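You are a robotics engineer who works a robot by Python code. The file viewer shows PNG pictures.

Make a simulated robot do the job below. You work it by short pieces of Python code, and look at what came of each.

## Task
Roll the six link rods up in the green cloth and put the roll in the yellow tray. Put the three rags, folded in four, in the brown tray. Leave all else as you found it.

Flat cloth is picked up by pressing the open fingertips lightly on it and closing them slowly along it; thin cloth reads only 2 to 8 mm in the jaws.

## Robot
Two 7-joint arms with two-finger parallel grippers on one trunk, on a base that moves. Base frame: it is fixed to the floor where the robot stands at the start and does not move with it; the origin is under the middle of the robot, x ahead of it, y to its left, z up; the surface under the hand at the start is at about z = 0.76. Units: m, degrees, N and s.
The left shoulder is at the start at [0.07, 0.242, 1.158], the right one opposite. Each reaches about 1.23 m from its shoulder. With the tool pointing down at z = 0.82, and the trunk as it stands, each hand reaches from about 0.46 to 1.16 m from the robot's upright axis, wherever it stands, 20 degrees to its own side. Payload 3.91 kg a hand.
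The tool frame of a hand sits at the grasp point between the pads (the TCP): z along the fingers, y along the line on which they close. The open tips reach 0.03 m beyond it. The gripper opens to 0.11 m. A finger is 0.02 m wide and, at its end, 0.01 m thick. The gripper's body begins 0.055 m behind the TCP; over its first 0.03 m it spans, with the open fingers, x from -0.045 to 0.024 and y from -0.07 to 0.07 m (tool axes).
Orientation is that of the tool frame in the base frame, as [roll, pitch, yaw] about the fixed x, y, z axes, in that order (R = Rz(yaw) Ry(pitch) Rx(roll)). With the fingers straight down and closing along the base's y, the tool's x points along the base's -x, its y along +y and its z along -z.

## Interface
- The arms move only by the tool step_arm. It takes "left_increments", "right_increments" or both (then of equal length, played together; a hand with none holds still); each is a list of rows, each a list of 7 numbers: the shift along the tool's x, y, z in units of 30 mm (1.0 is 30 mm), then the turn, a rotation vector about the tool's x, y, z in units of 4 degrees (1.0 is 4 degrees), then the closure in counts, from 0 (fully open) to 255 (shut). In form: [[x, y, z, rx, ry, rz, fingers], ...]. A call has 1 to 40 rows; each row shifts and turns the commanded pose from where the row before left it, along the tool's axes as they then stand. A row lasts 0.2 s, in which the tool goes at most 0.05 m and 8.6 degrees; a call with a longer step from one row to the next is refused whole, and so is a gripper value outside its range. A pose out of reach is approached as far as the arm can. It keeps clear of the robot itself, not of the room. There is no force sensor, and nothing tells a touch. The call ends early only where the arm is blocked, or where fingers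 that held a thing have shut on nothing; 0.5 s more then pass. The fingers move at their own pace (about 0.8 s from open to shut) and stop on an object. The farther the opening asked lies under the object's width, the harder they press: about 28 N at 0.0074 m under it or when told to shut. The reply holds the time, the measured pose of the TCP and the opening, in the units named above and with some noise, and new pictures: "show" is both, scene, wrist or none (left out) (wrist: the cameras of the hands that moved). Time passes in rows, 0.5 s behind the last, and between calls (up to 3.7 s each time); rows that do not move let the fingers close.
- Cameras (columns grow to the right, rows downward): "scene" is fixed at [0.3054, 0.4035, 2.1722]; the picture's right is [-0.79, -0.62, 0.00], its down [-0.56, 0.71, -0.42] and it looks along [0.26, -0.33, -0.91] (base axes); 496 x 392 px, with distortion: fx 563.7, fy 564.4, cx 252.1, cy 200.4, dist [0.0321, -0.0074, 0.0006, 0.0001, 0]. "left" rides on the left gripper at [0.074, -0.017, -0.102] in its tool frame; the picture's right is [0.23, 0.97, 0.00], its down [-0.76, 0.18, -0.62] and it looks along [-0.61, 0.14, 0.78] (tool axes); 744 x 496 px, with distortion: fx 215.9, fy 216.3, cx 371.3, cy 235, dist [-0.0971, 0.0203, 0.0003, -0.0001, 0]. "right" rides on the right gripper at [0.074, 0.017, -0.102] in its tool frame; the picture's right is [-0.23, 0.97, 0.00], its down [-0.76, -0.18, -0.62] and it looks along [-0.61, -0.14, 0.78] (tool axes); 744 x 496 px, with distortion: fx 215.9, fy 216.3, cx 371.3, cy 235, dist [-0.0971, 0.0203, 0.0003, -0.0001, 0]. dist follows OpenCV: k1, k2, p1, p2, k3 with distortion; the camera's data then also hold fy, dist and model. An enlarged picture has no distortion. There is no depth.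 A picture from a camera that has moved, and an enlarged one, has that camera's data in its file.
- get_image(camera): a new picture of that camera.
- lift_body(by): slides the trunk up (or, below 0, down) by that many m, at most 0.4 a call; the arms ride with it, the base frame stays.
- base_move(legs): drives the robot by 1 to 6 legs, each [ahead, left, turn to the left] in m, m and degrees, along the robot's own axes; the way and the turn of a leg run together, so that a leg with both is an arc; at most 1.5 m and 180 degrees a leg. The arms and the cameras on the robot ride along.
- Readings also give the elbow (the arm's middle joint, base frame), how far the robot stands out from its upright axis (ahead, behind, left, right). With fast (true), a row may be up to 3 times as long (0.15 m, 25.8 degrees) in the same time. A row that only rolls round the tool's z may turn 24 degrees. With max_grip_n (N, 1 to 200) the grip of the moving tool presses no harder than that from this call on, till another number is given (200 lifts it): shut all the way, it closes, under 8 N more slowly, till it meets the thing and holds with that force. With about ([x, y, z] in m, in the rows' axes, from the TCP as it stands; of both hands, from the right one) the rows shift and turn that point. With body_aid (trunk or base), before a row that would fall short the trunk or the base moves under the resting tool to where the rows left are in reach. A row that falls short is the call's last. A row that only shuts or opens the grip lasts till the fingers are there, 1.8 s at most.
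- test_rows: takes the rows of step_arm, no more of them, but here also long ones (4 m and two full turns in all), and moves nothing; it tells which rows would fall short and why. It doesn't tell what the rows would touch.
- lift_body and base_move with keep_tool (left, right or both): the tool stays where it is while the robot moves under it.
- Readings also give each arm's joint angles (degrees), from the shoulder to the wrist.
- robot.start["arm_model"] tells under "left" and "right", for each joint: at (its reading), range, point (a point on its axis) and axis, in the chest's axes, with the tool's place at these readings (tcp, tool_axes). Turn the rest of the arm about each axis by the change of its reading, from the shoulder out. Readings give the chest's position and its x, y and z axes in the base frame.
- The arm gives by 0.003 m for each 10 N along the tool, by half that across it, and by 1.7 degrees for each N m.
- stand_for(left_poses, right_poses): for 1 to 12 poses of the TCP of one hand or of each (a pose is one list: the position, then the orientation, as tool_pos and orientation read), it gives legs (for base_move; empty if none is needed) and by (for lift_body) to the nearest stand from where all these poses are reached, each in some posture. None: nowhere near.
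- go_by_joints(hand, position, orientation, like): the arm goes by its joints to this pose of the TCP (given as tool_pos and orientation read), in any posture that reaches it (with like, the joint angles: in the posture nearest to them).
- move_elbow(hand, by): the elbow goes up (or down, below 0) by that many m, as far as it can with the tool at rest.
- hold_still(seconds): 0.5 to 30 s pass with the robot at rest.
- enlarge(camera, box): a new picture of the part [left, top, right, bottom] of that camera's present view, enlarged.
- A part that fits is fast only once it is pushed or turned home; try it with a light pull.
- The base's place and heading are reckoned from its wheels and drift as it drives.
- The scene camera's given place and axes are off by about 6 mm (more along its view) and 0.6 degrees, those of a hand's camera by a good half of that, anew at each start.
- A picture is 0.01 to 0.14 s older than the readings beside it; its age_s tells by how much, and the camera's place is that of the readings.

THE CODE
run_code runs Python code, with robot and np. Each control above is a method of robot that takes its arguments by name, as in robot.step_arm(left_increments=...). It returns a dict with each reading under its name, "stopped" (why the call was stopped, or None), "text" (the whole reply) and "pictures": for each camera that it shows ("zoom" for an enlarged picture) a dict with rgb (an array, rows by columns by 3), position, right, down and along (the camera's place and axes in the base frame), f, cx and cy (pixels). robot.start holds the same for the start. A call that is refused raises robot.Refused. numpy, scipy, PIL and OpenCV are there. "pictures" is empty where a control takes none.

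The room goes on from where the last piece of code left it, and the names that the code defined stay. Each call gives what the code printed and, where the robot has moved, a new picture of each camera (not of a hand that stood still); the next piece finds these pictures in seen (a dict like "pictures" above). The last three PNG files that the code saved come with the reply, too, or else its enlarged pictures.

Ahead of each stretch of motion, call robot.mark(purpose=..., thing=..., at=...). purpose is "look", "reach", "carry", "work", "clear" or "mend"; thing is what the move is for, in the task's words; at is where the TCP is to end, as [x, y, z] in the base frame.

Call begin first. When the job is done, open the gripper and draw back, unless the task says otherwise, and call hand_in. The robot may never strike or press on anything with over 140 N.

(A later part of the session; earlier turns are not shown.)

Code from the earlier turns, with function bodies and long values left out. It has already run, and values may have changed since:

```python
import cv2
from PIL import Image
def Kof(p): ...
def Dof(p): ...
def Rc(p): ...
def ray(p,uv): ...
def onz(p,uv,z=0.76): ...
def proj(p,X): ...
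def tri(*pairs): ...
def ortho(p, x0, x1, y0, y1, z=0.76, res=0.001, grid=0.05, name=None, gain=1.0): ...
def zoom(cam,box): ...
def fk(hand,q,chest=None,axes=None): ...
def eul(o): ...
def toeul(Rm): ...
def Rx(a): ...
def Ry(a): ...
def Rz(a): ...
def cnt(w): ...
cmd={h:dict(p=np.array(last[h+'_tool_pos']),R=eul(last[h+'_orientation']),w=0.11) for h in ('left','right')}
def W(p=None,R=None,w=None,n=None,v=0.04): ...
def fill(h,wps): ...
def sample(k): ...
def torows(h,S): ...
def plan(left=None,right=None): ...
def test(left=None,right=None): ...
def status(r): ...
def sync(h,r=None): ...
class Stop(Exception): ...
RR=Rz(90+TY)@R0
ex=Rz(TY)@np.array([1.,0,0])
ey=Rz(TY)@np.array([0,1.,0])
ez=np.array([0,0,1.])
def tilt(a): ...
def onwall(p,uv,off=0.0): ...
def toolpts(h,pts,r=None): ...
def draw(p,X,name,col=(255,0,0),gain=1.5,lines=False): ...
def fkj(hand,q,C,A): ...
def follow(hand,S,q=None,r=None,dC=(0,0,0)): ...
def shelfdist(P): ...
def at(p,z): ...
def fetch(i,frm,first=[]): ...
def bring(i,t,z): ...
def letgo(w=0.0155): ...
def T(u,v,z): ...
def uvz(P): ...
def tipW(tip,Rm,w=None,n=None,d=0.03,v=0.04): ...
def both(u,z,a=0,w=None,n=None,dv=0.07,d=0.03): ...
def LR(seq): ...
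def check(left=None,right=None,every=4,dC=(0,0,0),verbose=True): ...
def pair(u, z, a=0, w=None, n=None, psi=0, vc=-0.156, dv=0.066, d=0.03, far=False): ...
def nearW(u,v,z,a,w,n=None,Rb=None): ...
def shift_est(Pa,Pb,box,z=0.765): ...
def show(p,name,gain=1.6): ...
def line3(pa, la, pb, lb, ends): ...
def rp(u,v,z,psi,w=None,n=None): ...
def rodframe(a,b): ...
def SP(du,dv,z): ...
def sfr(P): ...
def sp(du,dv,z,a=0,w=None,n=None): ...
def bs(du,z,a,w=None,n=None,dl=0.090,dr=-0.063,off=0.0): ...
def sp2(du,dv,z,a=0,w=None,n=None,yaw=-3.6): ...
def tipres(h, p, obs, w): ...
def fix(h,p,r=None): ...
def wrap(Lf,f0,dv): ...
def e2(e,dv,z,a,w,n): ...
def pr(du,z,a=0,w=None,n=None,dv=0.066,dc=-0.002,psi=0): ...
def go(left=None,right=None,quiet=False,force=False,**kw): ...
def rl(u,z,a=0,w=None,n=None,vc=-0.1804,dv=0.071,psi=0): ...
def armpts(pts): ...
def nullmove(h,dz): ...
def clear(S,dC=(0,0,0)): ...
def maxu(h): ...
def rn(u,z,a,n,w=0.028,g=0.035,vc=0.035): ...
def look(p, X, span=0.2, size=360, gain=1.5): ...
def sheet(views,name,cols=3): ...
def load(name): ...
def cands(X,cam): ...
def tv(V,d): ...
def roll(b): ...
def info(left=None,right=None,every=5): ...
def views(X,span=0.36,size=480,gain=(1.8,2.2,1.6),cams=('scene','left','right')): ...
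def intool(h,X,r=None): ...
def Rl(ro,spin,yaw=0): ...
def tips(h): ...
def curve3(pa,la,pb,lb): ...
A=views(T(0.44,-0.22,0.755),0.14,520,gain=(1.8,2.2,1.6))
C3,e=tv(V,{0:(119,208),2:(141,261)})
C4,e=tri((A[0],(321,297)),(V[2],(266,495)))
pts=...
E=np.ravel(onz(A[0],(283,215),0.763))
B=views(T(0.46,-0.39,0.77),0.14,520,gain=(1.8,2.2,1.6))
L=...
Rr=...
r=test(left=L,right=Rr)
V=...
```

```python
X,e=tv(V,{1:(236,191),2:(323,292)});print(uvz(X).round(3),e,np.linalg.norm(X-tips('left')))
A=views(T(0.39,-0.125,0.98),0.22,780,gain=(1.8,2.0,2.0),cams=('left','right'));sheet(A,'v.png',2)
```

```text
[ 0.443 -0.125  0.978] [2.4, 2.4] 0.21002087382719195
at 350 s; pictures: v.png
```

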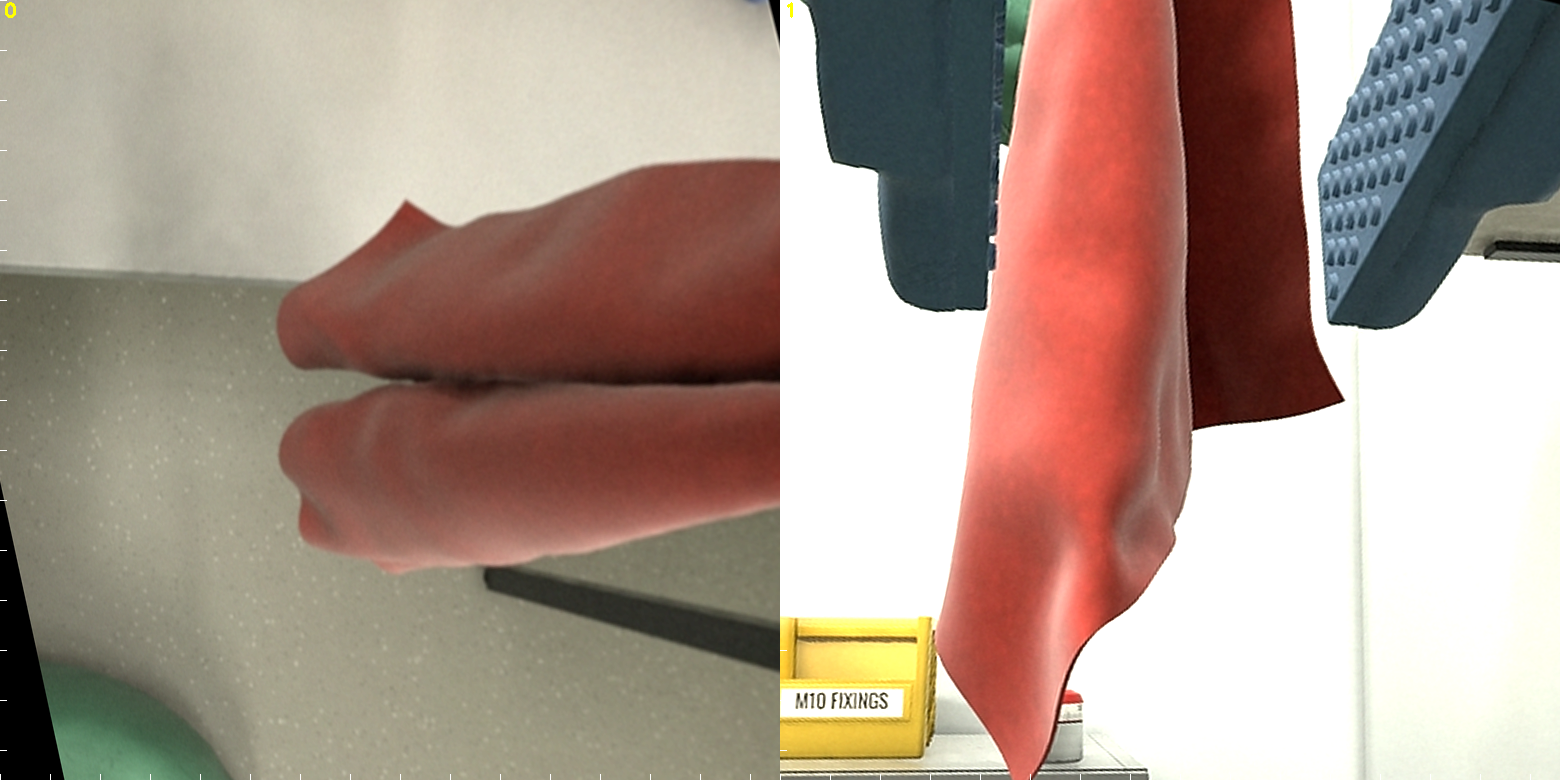

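```python
Cc,e=tv(A,{0:(405,200),1:(565,401)});print(uvz(Cc).round(4),e)
for X,e in curve3(A[1],[(565,401),(520,415),(470,424),(420,429)],A[0],[(405,200),(370,235),(330,268),(290,292),(278,320)]): print(uvz(X).round(3),e)
Rg=Rz(18)@roll(80)@RR
zt=Rg[:,2]; yw=Rg[:,1]*np.sign(Rg[:,1]@ex);w=0.036
pre=Cc+ez*0.012-yw*0.004-zt*0.035
seq=[tipW(pre,Rg,w,n=8)]
info(right=seq,every=2);test(right=seq)
```

```text
[ 0.4423 -0.1289  0.9783] [2.8, 2.8]
[ 0.44  -0.126  0.978] 0.0
[ 0.43  -0.114  0.975] 0.0
[ 0.418 -0.098  0.975] 0.0
[ 0.406 -0.093  0.974] 0.0031
right rows 8 clear [0.064, 0.213, 0.148, 0.0]
   0 [ 0.372 -0.365  0.966] el [ 0.05 -0.76  1.32] wr [ 0.38 -0.55  1.01] q [  35.   72.  -81.  103.  162.  -55. -127.] e 0.000
   2 [ 0.397 -0.315  0.976] el [ 0.09 -0.74  1.3 ] wr [ 0.42 -0.5   1.01] q [  39.   67.  -82.  103.  158.  -56. -122.] e 0.000
   4 [ 0.421 -0.265  0.986] el [ 0.13 -0.72  1.28] wr [ 0.46 -0.45  1.02] q [  42.   63.  -83.  102.  154.  -57. -117.] e 0.000
   6 [ 0.446 -0.216  0.997] el [ 0.17 -0.7   1.26] wr [ 0.5  -0.4   1.03] q [  45.   57.  -84.  101.  152.  -58. -113.] e 0.000
   7 [ 0.458 -0.191  1.002] el [ 0.19 -0.68  1.25] wr [ 0.52 -0.37  1.03] q [  47.   54.  -84.  100.  151.  -59. -112.] e 0.000
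8 rows: every row is in reach
at 350 s; pictures: scene
```

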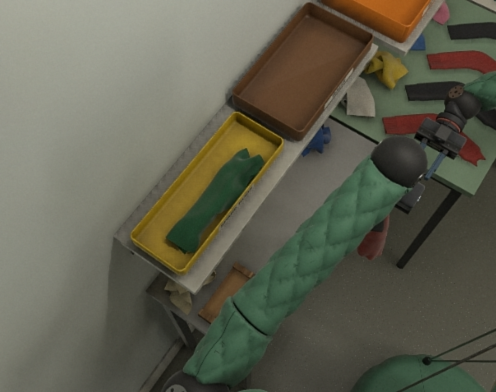

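```python
Rg=Rz(25)@roll(80)@RR
zt=Rg[:,2]; yw=Rg[:,1]*np.sign(Rg[:,1]@ex)
pre=Cc+ez*0.012-yw*0.003-zt*0.035
seq=[tipW(pre,Rg,w,n=8)]
robot.mark(purpose='reach',thing='red rag, second corner',at=seq[-1]['p'].tolist())
go(right=seq)
A=views(Cc+ez*0.01,0.12,520,gain=(1.8,2.0,2.0));sheet(A,'v.png')
```

```text
clearance (shelf,wall,table,ik) {'right': [0.048, 0.184, 0.143, 0.0]}
left [0.3921, -0.1035, 1.2092] err mm [ 0.7 -0.4 -0.3] deg 0.2 w 0.0019 elbow [0.425, 0.402, 1.234] q [59.3, 21.0, -72.9, 129.0, 66.8, -101.3, 12.3]
right [0.4766, -0.1615, 1.0008] err mm [ 0.2  0.3 -0.8] deg 0.2 w 0.0362 elbow [0.22, -0.648, 1.227] q [42.1, 52.0, -75.8, 98.0, 143.9, -67.9, -107.6]
t 351.8 stopped None chest [-0.0832, -0.0029, 1.4878]
at 352 s; pictures: scene, right, v.png
```

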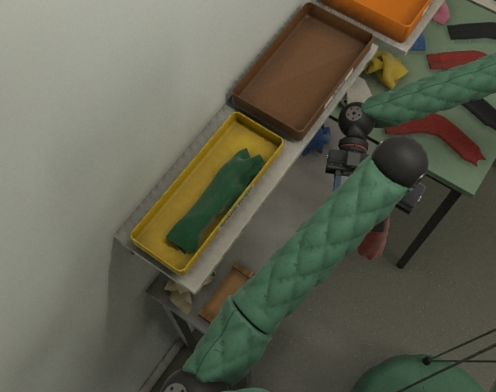

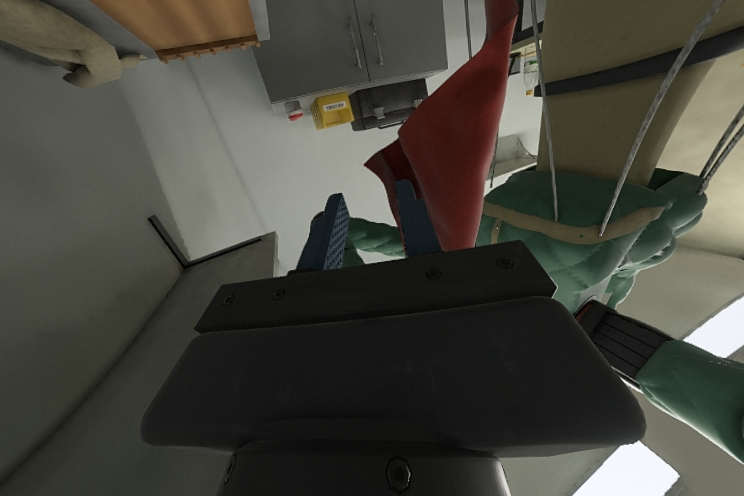

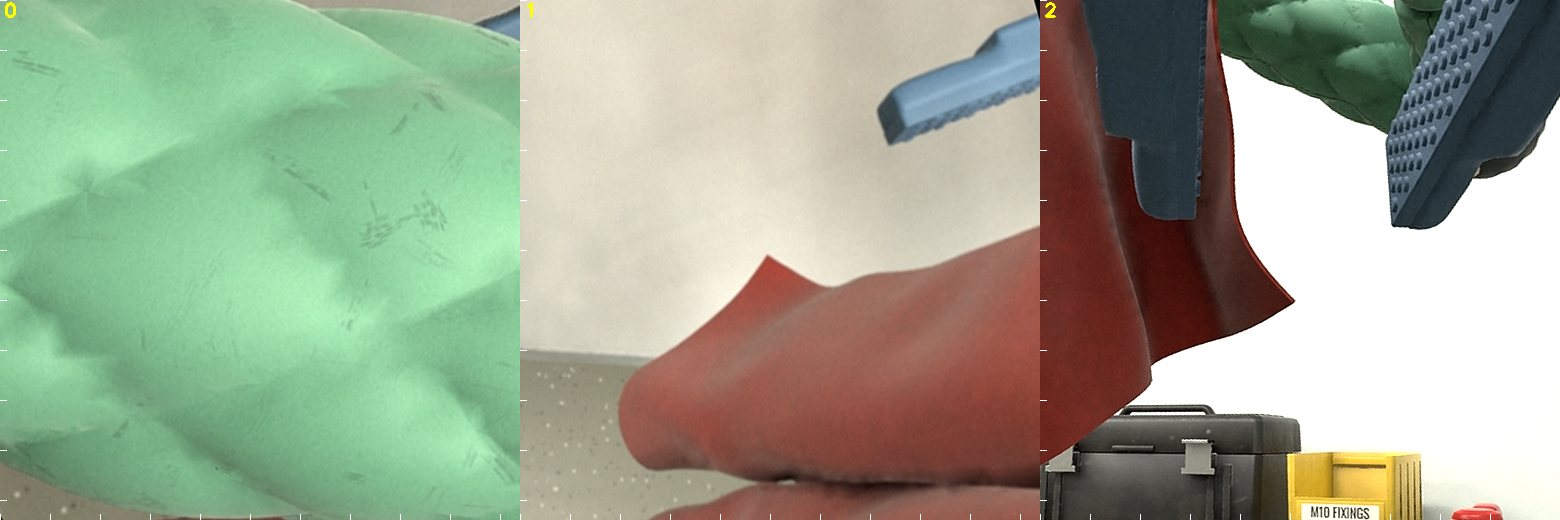

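```python
X,e=tv(A,{1:(248,255),2:(255,301)});ct=intool('right',X);print(uvz(X).round(4),e,ct.round(4))
sg=np.sign(Rg[:,1]@ex);print('y sign toward wall',sg)
p0=cmd['right']['p'].copy()
p1=p0+Rg@np.array([ct[0]-0.010,ct[1]-sg*0.011,ct[2]-0.03+0.018]); p2=p1+Rg@np.array([0,sg*0.002,0])
print((p1-p0)@Rg)
robot.mark(purpose='reach',thing='red rag, second corner',at=p2.tolist())
go(right=[W(p1,Rg,0.036,n=5),W(p2,Rg,0.0,n=4),W(p2,Rg,0.0,n=2)],max_grip_n=25)
A=views(Cc+ez*0.01,0.14,520,gain=(1.8,2.0,2.0));sheet(A,'v.png');print(np.linalg.norm(tips('left')-tips('right')))
```

```text
[ 0.4435 -0.1293  0.9789] [2.2, 2.2] [ 0.0107 -0.0033  0.0658]
y sign toward wall -1.0
[0.0007 0.0077 0.0538]
clearance (shelf,wall,table,ik) {'right': [0.064, 0.194, 0.156, 0.0]}
left [0.3916, -0.1037, 1.2093] err mm [ 0.2 -0.6 -0.2] deg 0.2 w 0.0019 elbow [0.425, 0.402, 1.234] q [59.3, 21.1, -72.9, 129.0, 66.8, -101.3, 12.2]
right [0.4456, -0.1176, 0.9905] err mm [-0.8  0.4 -1. ] deg 0.1 w 0.0019 elbow [0.222, -0.635, 1.211] q [40.8, 50.1, -77.2, 101.0, 141.7, -63.0, -106.3]
t 355.5 stopped None chest [-0.0844, -0.0036, 1.4879]
0.1991725608911028
at 356 s; pictures: scene, right, v.png
```

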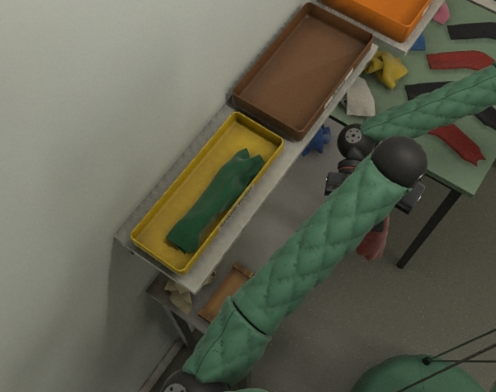

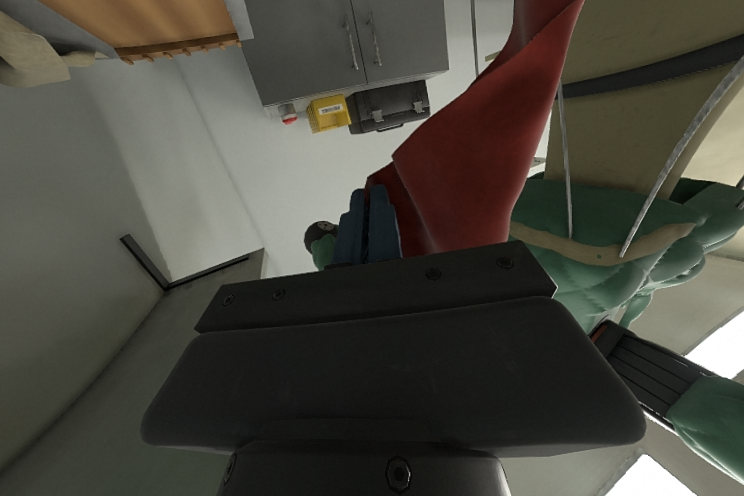

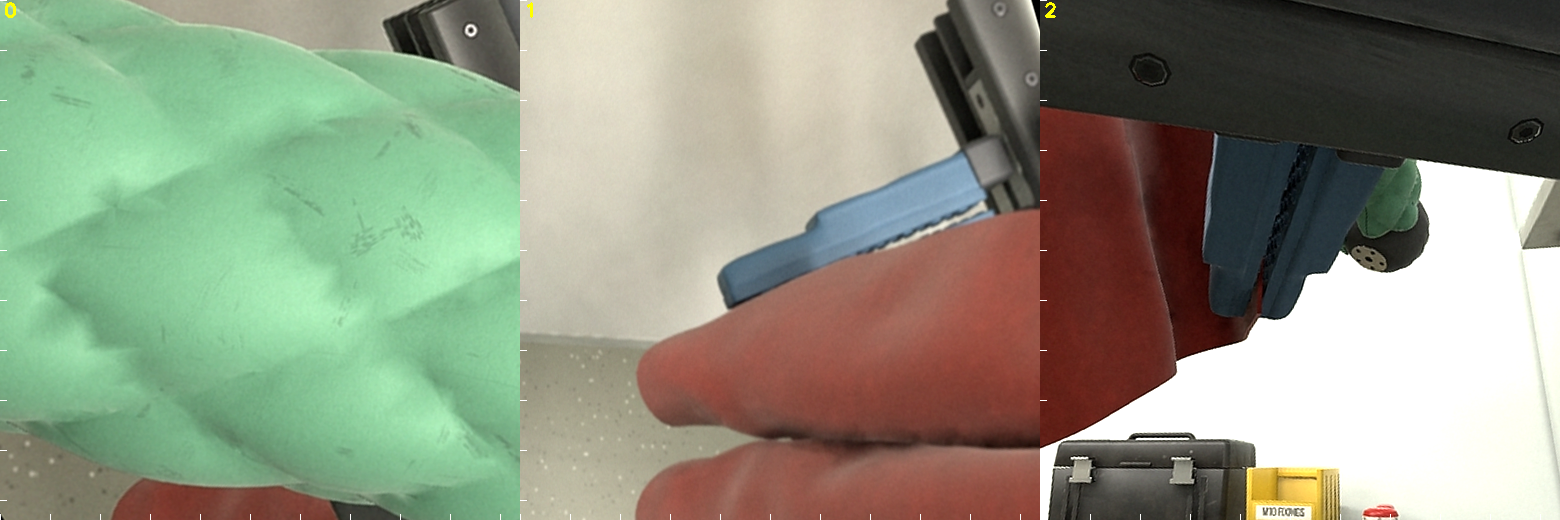

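```python
def PG(spin,t=-85,yaw=0): return Rz(yaw)@tilt(t)@RR@Rz(spin)   # right hand pointing at the wall; spin 0 camera right, -180 camera left
vL,vR=-0.07,-0.275
La=[tipW(T(0.39,-0.08,1.06),Rl(28,15),0,n=5),tipW(T(0.39,vL,0.93),Rl(42,35),0,n=6)]
Ra=[tipW(T(0.41,-0.235,0.955),Rz(12)@roll(58)@RR,0,n=5),tipW(T(0.39,vR,0.93),roll(30)@RR,0,n=6)]
Lb=[tipW(T(0.47,vL,0.83),Rl(42,40),0,n=5),tipW(T(0.56,vL,0.80),Rl(42,40),0,n=5),tipW(T(0.665,vL,0.775),Rl(40,40),0,n=5)]
Rb=[tipW(T(0.47,vR,0.83),roll(30)@RR,0,n=5),tipW(T(0.56,vR,0.80),roll(30)@RR,0,n=5),tipW(T(0.665,vR,0.775),roll(30)@tilt(-10)@RR,0,n=5)]
for dz in (0,-0.1,-0.18,-0.25):
    S=plan(La+Lb,Ra+Rb);print(dz,{h:np.round(v[:4],3).tolist() for h,v in clear(S,dC=(0,0,dz)).items()})
    for h in S:
        o=follow(h,S[h],dC=(0,0,dz));print('   ',h,[ (uvz(o[i][1]).round(2).tolist(),o[i][0].round(0).tolist()) for i in (10,-1)])
```

```text
0 {'left': [0.056, 0.023, 0.039, 0.0], 'right': [0.055, 0.057, 0.065, 0.0]}
    left [([0.28, 0.56, 1.16], [39.0, 42.0, -81.0, 120.0, 54.0, -44.0, -49.0]), ([0.37, 0.42, 1.15], [47.0, 26.0, -82.0, 72.0, 92.0, -40.0, -99.0])]
    right [([0.12, -0.74, 1.34], [52.0, 68.0, -93.0, 121.0, 80.0, -43.0, -47.0]), ([0.26, -0.61, 1.22], [51.0, 44.0, -88.0, 78.0, 94.0, -37.0, -70.0])]
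-0.1 {'left': [0.083, 0.023, 0.039, 0.0], 'right': [0.071, 0.057, 0.065, 0.0]}
    left [([0.28, 0.57, 1.07], [39.0, 43.0, -73.0, 128.0, 57.0, -54.0, -47.0]), ([0.37, 0.45, 1.06], [47.0, 30.0, -74.0, 84.0, 83.0, -48.0, -88.0])]
    right [([0.1, -0.76, 1.28], [56.0, 73.0, -88.0, 128.0, 84.0, -50.0, -44.0]), ([0.25, -0.65, 1.17], [55.0, 49.0, -86.0, 88.0, 90.0, -42.0, -62.0])]
-0.18 {'left': [0.059, 0.023, 0.039, 0.0], 'right': [0.074, 0.057, 0.065, 0.0]}
    left [([0.29, 0.56, 0.99], [39.0, 42.0, -65.0, 133.0, 61.0, -63.0, -44.0]), ([0.36, 0.47, 0.99], [46.0, 31.0, -67.0, 91.0, 79.0, -56.0, -83.0])]
    right [([0.08, -0.77, 1.22], [61.0, 75.0, -83.0, 133.0, 90.0, -56.0, -42.0]), ([0.25, -0.67, 1.12], [58.0, 52.0, -83.0, 94.0, 89.0, -47.0, -57.0])]
-0.25 {'left': [0.041, 0.023, 0.039, 0.0], 'right': [0.074, 0.057, 0.065, 0.0]}
    left [([0.31, 0.54, 0.92], [40.0, 39.0, -58.0, 137.0, 65.0, -71.0, -41.0]), ([0.36, 0.47, 0.92], [45.0, 31.0, -60.0, 95.0, 77.0, -63.0, -79.0])]
    right [([0.08, -0.77, 1.17], [65.0, 77.0, -79.0, 135.0, 95.0, -61.0, -40.0]), ([0.24, -0.68, 1.08], [61.0, 54.0, -81.0, 99.0, 90.0, -52.0, -54.0])]
at 356 s; pictures: none, as the robot has not moved
```

```python
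def gap(L,Rr):
    S=plan(L,Rr);return [round(float(np.linalg.norm((a[0]+0.03*a[1][:,2])-(b[0]+0.03*b[1][:,2]))),3) for a,b in zip(S['left'],S['right'])]
print(gap(La,Ra));r=test(left=La,right=Ra)
if 'every row is in reach' in r['text'] and max(gap(La,Ra))<0.207:
    robot.mark(purpose='work',thing='red rag, spread between the hands',at=La[-1]['p'].tolist())
    go(left=La,right=Ra)
    V=views(T(0.39,-0.172,0.85),0.34,520); sheet(V,'v.png')
```

```text
[0.182, 0.176, 0.179, 0.185, 0.188, 0.19, 0.193, 0.196, 0.2, 0.203, 0.205]
11 rows: every row is in reach
clearance (shelf,wall,table,ik) {'left': [0.112, 0.284, 0.229, 0.0], 'right': [0.074, 0.225, 0.16, 0.0]}
left [0.3918, -0.0281, 0.9522] err mm [-0.4 -0.  -0.1] deg 0.4 w 0.0019 elbow [0.242, 0.579, 1.158] q [38.2, 42.4, -81.0, 120.8, 52.8, -44.5, -48.3]
right [0.4057, -0.2667, 0.9553] err mm [ 0.1  1.1 -0.7] deg 0.4 w 0.0019 elbow [0.152, -0.734, 1.344] q [51.8, 68.7, -92.3, 121.4, 78.9, -42.7, -46.5]
t 358.3 stopped None chest [-0.0869, -0.0022, 1.487]
at 359 s; pictures: scene, right, left, v.png
```

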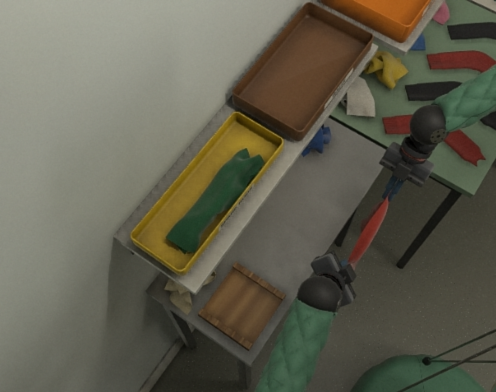

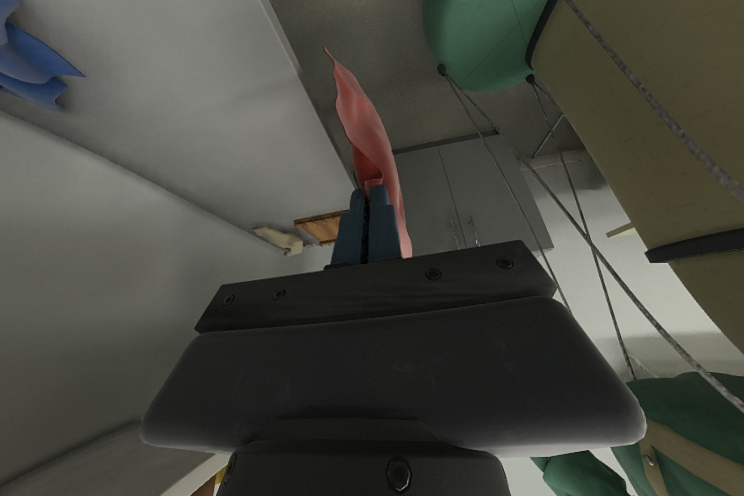

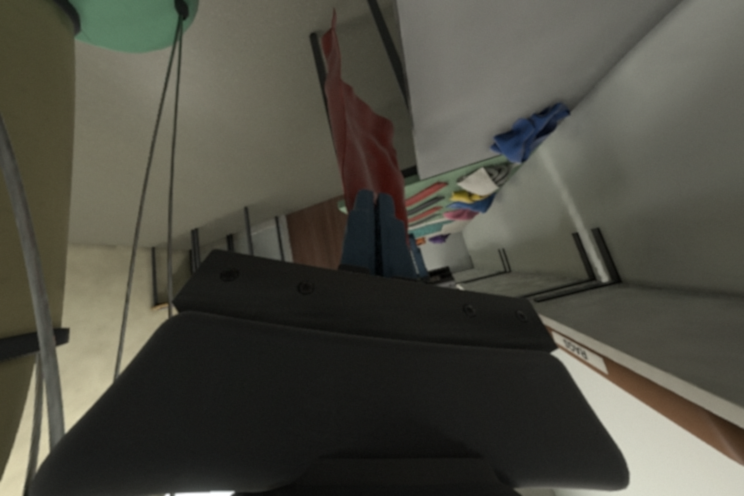

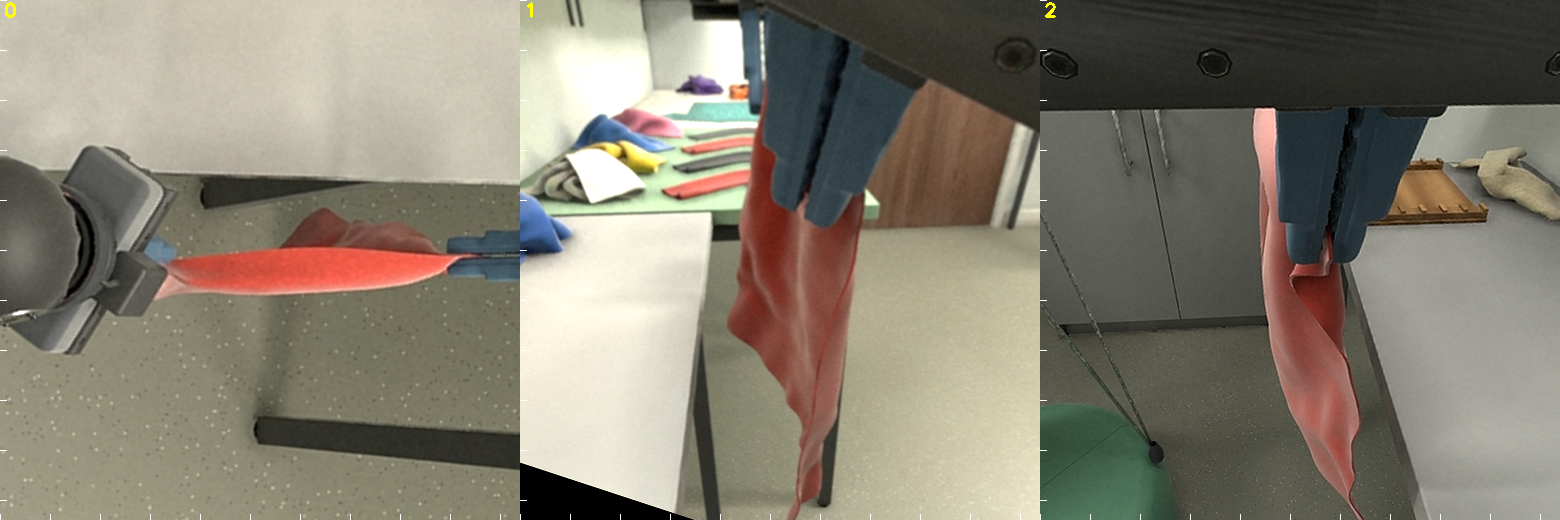

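```python
Lb=[tipW(T(0.455,vL,0.84),Rl(42,38),0,n=4),tipW(T(0.54,vL,0.795),Rl(42,38),0,n=5),tipW(T(0.645,vL,0.778),Rl(40,38),0,n=6)]
Rb=[tipW(T(0.455,vR,0.84),roll(30)@RR,0,n=4),tipW(T(0.54,vR,0.795),roll(30)@RR,0,n=5),tipW(T(0.645,vR,0.778),roll(28)@RR,0,n=6)]
print(gap(Lb,Rb));r=test(left=Lb,right=Rb)
robot.mark(purpose='work',thing='red rag, lay it flat over the table edge',at=Lb[-1]['p'].tolist())
go(left=Lb,right=Rb)
V=views(T(0.54,-0.172,0.76),0.36,520); sheet(V,'v.png')
```

```text
[0.205, 0.205, 0.205, 0.205, 0.205, 0.205, 0.205, 0.205, 0.205, 0.205, 0.205, 0.205, 0.205, 0.205, 0.205]
15 rows: every row is in reach
clearance (shelf,wall,table,ik) {'left': [0.061, 0.045, 0.043, 0.0], 'right': [0.038, 0.061, 0.082, 0.0]}
left [0.6469, -0.0141, 0.7998] err mm [ 0.1  0.5 -1.2] deg 0.3 w 0.0019 elbow [0.335, 0.462, 1.15] q [46.3, 27.9, -82.5, 77.4, 88.0, -38.8, -92.1]
right [0.6596, -0.2521, 0.8033] err mm [-0.5  0.5 -1.2] deg 0.2 w 0.0019 elbow [0.303, -0.589, 1.235] q [52.4, 43.5, -88.6, 77.7, 96.8, -47.2, -71.5]
t 364.7 stopped None chest [-0.0825, -0.0022, 1.4878]
at 365 s; pictures: scene, right, left, v.png
```

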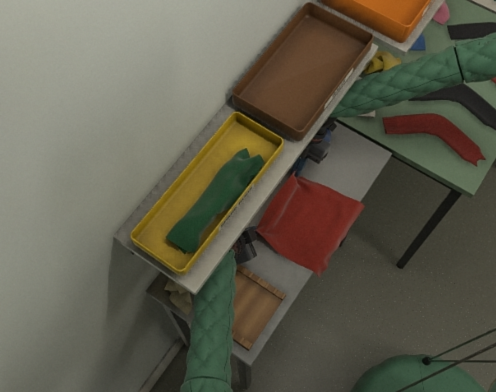

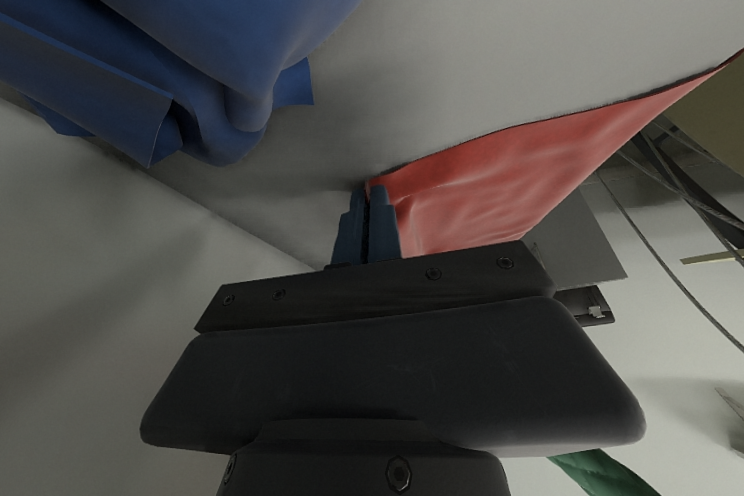

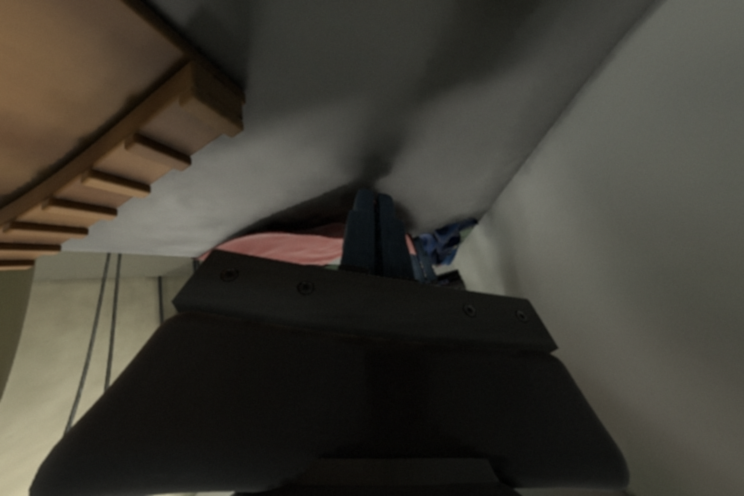

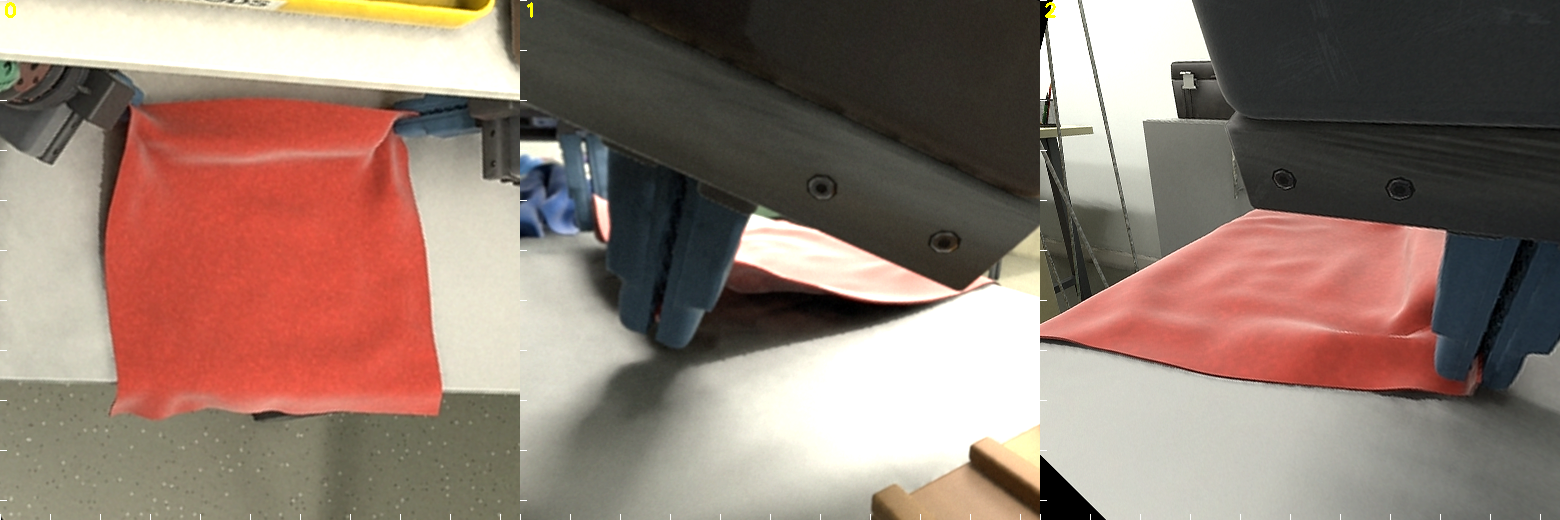

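```python
def top(u0,u1,v0,v1,z=0.762,res=0.0005,cam='scene',gain=1.7,name=None,p=None):
    Q=np.array([T(u,v,z) for u in(u0,u1) for v in (v0,v1)])
    if p is None:
        p=robot.get_image(camera=cam)['pictures'][cam]
        if cam=='scene':
            uv=proj(p,Q);H,Wd=p['rgb'].shape[:2];p=zoom(cam,[max(0,uv[:,0].min()),max(0,uv[:,1].min()),min(Wd,uv[:,0].max()),min(H,uv[:,1].max())])
        else: p=fix(cam,p)
    us=np.arange(u1,u0,-res);vs=np.arange(v1,v0,-res);U,Vv=np.meshgrid(us,vs,indexing='ij')
    P=U[...,None]*ex+Vv[...,None]*ey+z*ez;c=(P.reshape(-1,3)-p['position'])@Rc(p);uv=proj(p,P.reshape(-1,3)).astype(np.float32);uv[(c[:,2]<0.01)|(np.hypot(c[:,0],c[:,1])>2.4*c[:,2])]=-9
    im=cv2.remap(np.ascontiguousarray(p['rgb']),uv[:,0].reshape(U.shape),uv[:,1].reshape(U.shape),cv2.INTER_CUBIC);im=np.clip(im*float(gain),0,255).astype(np.uint8);ov=im.copy()
    gu=np.arange(np.ceil(u0/0.02-1e-6)*0.02,u1,0.02);gv=np.arange(np.ceil(v0/0.02-1e-6)*0.02,v1,0.02)
    for g in gu: r=int(round((u1-g)/res));cv2.line(ov,(0,r),(im.shape[1],r),(255,255,255),1)
    for g in gv: r=int(round((v1-g)/res));cv2.line(ov,(r,0),(r,im.shape[0]),(255,255,255),1)
    im=cv2.addWeighted(ov,0.2,im,0.8,0)
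    for g in gu: cv2.putText(im,'%.2f'%g,(2,int((u1-g)/res)+4),0,0.4,(0,0,0),1)
    for g in gv[::2]: cv2.putText(im,'%.2f'%g,(int((v1-g)/res)-20,im.shape[0]-4),0,0.4,(255,255,0),1)
    if name: Image.fromarray(im).save(name)
    return im
top(0.40,0.70,-0.36,0.0,name='t.png');
A=views(T(0.445,-0.29,0.755),0.10,520,gain=(1.8,2.0,2.0));sheet(A,'v.png')
```

```text
at 365 s; pictures: t.png, v.png
```

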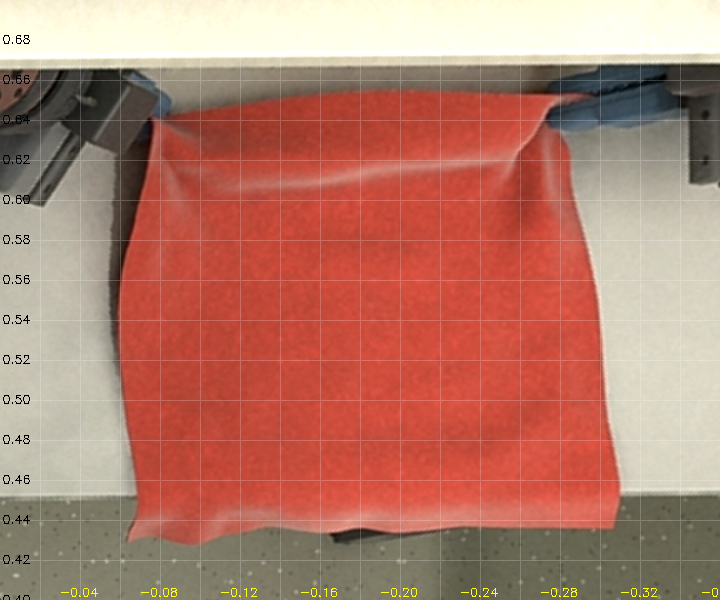

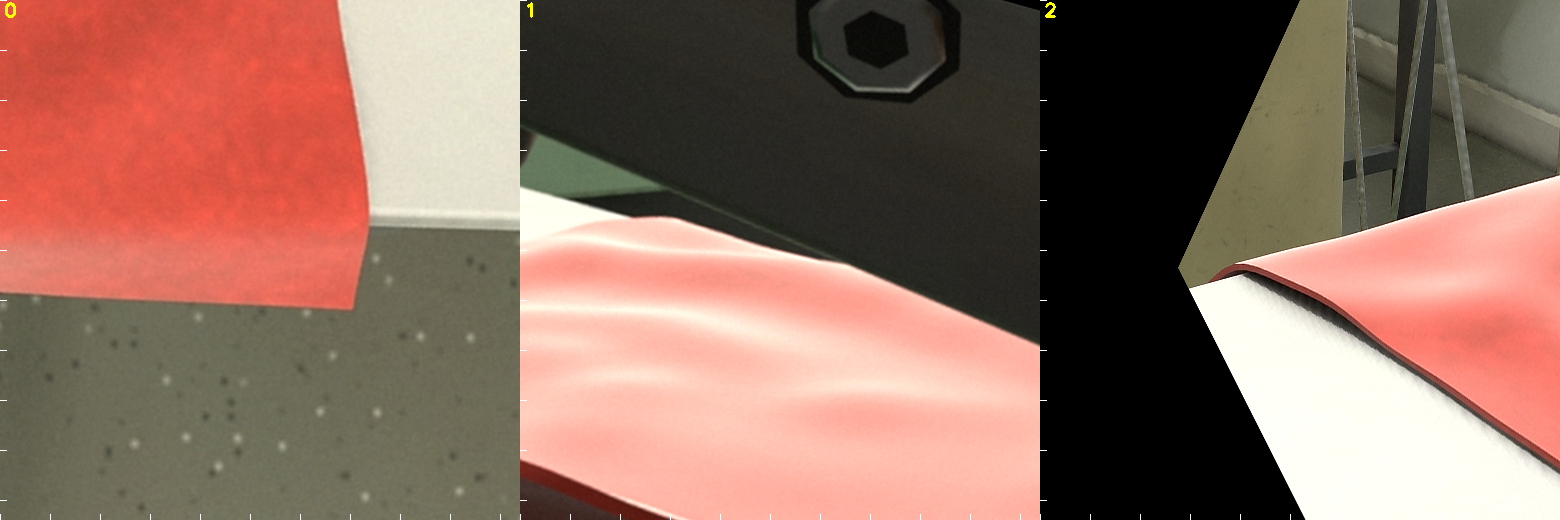

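```python
L1=[tipW(T(0.657,vL,0.776),Rl(40,42),0,n=3)]
R1=[tipW(T(0.657,-0.279,0.769),roll(26)@RR,0,n=3)]
R2=[tipW(T(0.657,-0.281,0.769),roll(26)@RR,0.028,n=2),tipW(T(0.635,-0.295,0.815),roll(26)@tilt(-8)@Rz(12)@RR,0.035,n=3),tipW(T(0.50,-0.21,0.86),roll(12)@tilt(-35)@Rz(75)@RR,0.045,n=8),tipW(T(0.40,-0.11,0.81),tilt(-68)@Rz(145)@RR,0.05,n=10),tipW(T(0.405,-0.076,0.755),PG(-180,-86),0.05,n=5)]
print(np.round([[a@ex,a@ey,a[2]] for a in PG(-180,-86).T],2),np.round([[a@ex,a@ey,a[2]] for a in (tilt(-68)@Rz(145)@RR).T],2))
info(right=R1+R2,every=3);test(right=R1+R2)
```

```text
[[-0.    1.    0.  ]
 [ 0.07 -0.    1.  ]
 [ 1.   -0.   -0.07]] [[ 0.21  0.82  0.53]
 [ 0.31 -0.57  0.76]
 [ 0.93  0.   -0.37]]
right rows 33 clear [0.031, 0.049, 0.075, 0.0]
   0 [ 0.651 -0.29   0.8  ] el [ 0.28 -0.6   1.23] wr [ 0.65 -0.38  0.97] q [ 53.  42. -89.  75.  97. -48. -72.] e 0.000
   3 [ 0.657 -0.293  0.796] el [ 0.29 -0.59  1.23] wr [ 0.66 -0.38  0.97] q [ 53.  41. -89.  74.  96. -48. -72.] e 0.000
   6 [ 0.642 -0.305  0.826] el [ 0.26 -0.63  1.25] wr [ 0.62 -0.39  1.  ] q [ 54.  46. -90.  82.  91. -43. -74.] e 0.000
   9 [ 0.604 -0.299  0.857] el [ 0.24 -0.66  1.28] wr [ 0.56 -0.36  1.03] q [ 56.  51. -94.  94.  70. -39. -71.] e 0.000
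   12 [ 0.55  -0.265  0.874] el [ 0.22 -0.67  1.28] wr [ 0.48 -0.31  1.05] q [ 54.  53. -96. 106.  41. -43. -65.] e 0.000
   15 [ 0.497 -0.226  0.883] el [ 0.21 -0.67  1.26] wr [ 0.4  -0.26  1.04] q [ 51.  53. -98. 115.  15. -50. -66.] e 0.000
   18 [ 0.456 -0.195  0.881] el [ 0.22 -0.65  1.24] wr [ 0.33 -0.21  1.03] q [  50.   50. -104.  119.   -2.  -62.  -75.] e 0.000
   21 [ 0.416 -0.164  0.867] el [ 0.24 -0.62  1.21] wr [ 0.27 -0.16  0.99] q [  49.   44. -111.  120.  -15.  -75.  -86.] e 0.000
   24 [ 0.384 -0.135  0.846] el [ 0.27 -0.57  1.18] wr [ 0.22 -0.13  0.95] q [  49.   38. -119.  116.  -27.  -86.  -99.] e 0.000
   27 [ 0.372 -0.11   0.821] el [ 0.29 -0.52  1.16] wr [ 0.2  -0.11  0.89] q [  49.   32. -126.  111.  -35.  -93. -113.] e 0.000
   30 [ 0.374 -0.089  0.787] el [ 0.31 -0.46  1.13] wr [ 0.19 -0.08  0.82] q [  48.   24. -131.  101.  -40. -102. -127.] e 0.000
   32 [ 0.375 -0.076  0.757] el [ 0.32 -0.41  1.11] wr [ 0.19 -0.08  0.77] q [  47.   19. -136.   93.  -43. -106. -137.] e 0.000
33 rows: every row is in reach
at 365 s; pictures: scene
```

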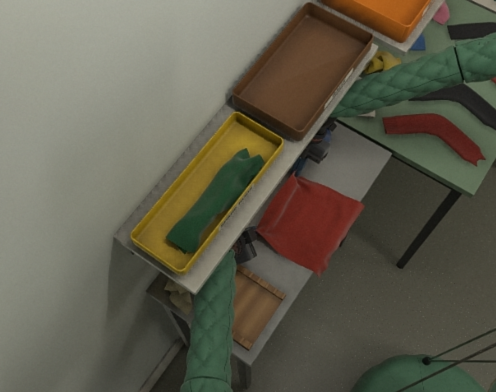

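```python
robot.mark(purpose='work',thing='red rag, lay the far edge down',at=R1[-1]['p'].tolist())
go(left=L1,right=R1,quiet=True)
robot.mark(purpose='reach',thing='red rag, near-left corner',at=R2[-1]['p'].tolist())
go(right=R2)
top(0.38,0.70,-0.36,0.0,name='t.png');
A=views(T(0.44,-0.075,0.755),0.12,520,gain=(1.8,2.0,2.0));sheet(A,'v.png')
```

```text
clearance (shelf,wall,table,ik) {'right': [0.031, 0.049, 0.075, 0.0]}
left [0.6586, -0.0119, 0.798] err mm [-0.2  2.1 -1. ] deg 0.5 w 0.0019 elbow [0.34, 0.454, 1.149] q [46.5, 27.0, -81.9, 75.2, 89.0, -39.8, -97.4]
right [0.3788, -0.0546, 0.7565] err mm [ 0.1  0.3 -0.6] deg 0.1 w 0.049 elbow [0.269, -0.448, 1.084] q [38.5, 25.5, -121.5, 93.6, -54.7, -97.6, -144.4]
t 373.2 stopped None chest [-0.0849, 0.0002, 1.4875]
at 373 s; pictures: scene, right, left, t.png, v.png
```

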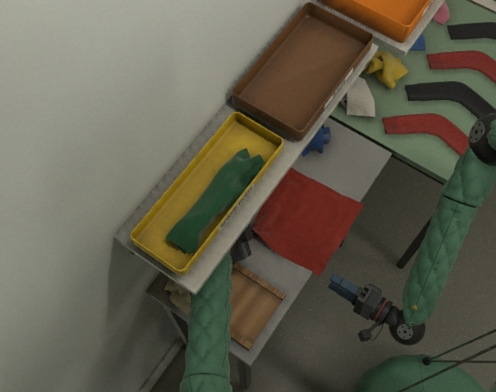

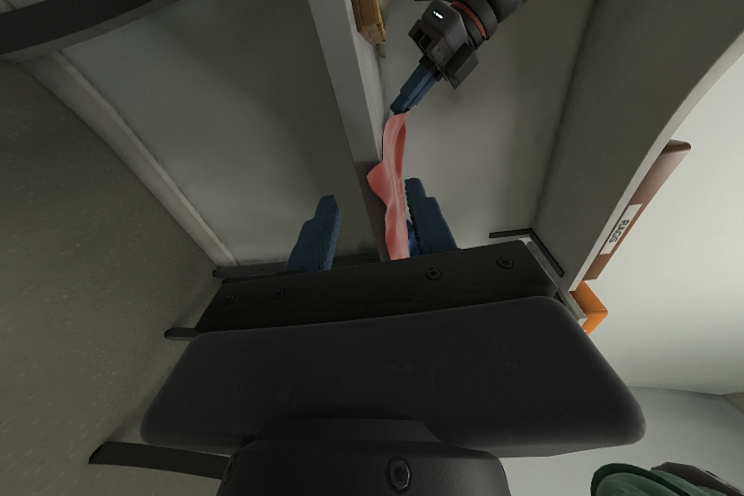

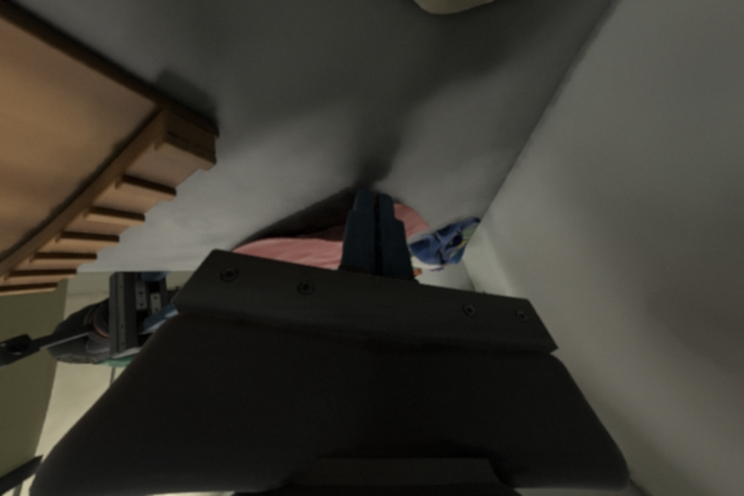

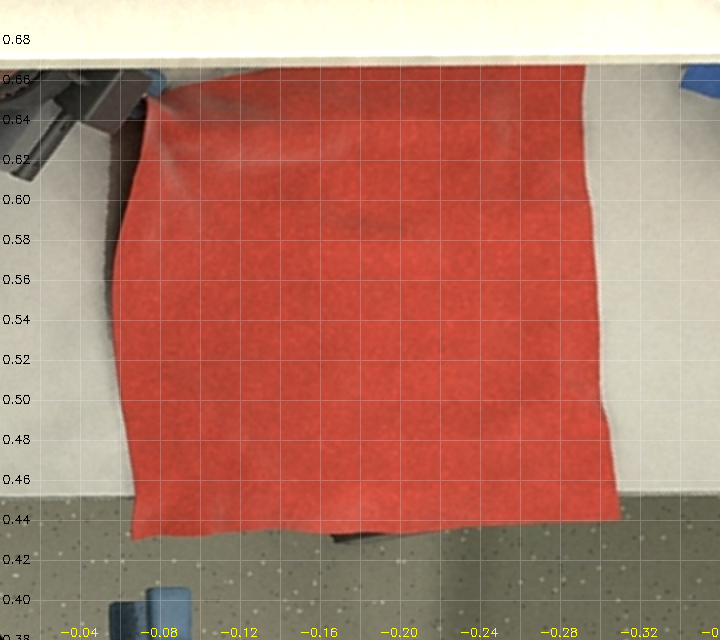

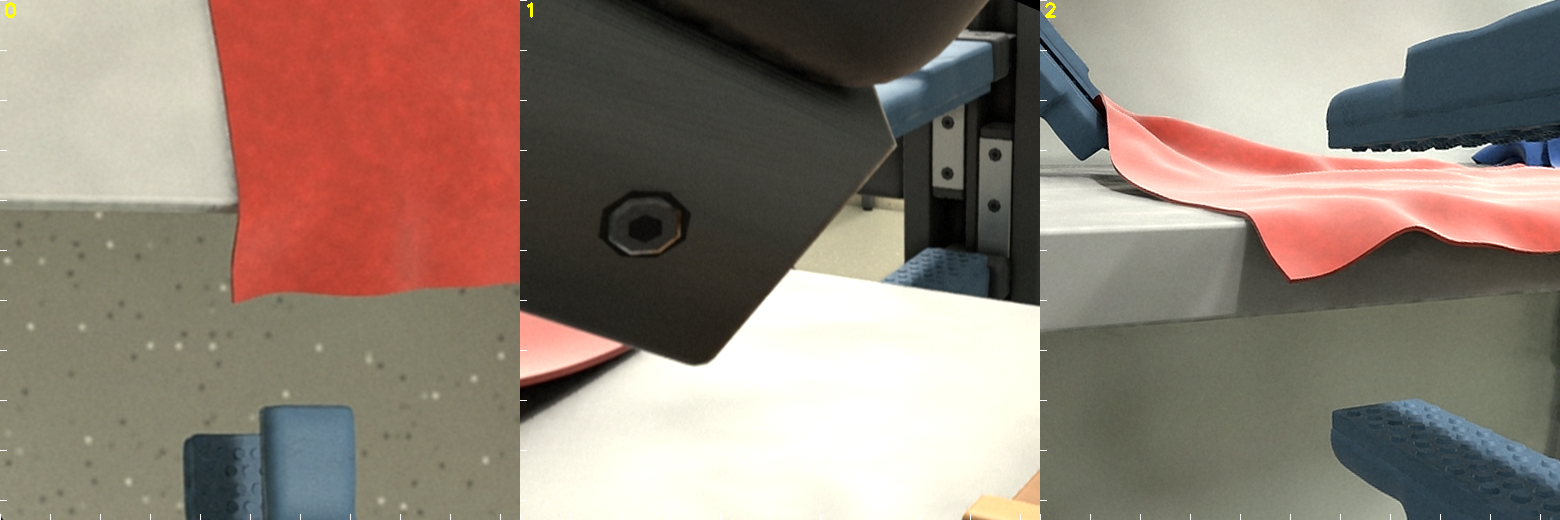

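```python
X,e=tv(A,{0:(233,303),2:(251,281)});print('corner',uvz(X).round(4),e)
E,e=tv(A,{0:(238,208),2:(207,222)});print('edge',uvz(E).round(4),e)
tp=toolpts('right',[[x,y,0.03] for x in(-.01,.01) for y in (-0.0245,0.0245)]);print(np.round([uvz(p) for p in tp],3),proj(A[0],tp).round(0),proj(A[2],tp).round(0))
# far-right corner, seen by the hand cameras
B=views(T(0.675,-0.29,0.762),0.14,520,gain=(1.8,2.0,2.0));sheet(B,'v.png')
```

```text
corner [ 0.4302 -0.069   0.7522] [0.3, 0.3]
edge [ 0.4513 -0.0666  0.7632] [0.4, 0.4]
[[ 0.403 -0.086  0.73 ]
 [ 0.407 -0.086  0.779]
 [ 0.403 -0.066  0.73 ]
 [ 0.407 -0.066  0.779]] [[270. 425.]
 [337. 399.]
 [189. 423.]
 [253. 397.]] [[383. 407.]
 [379. 159.]
 [292. 421.]
 [285. 160.]]
at 373 s; pictures: v.png
```

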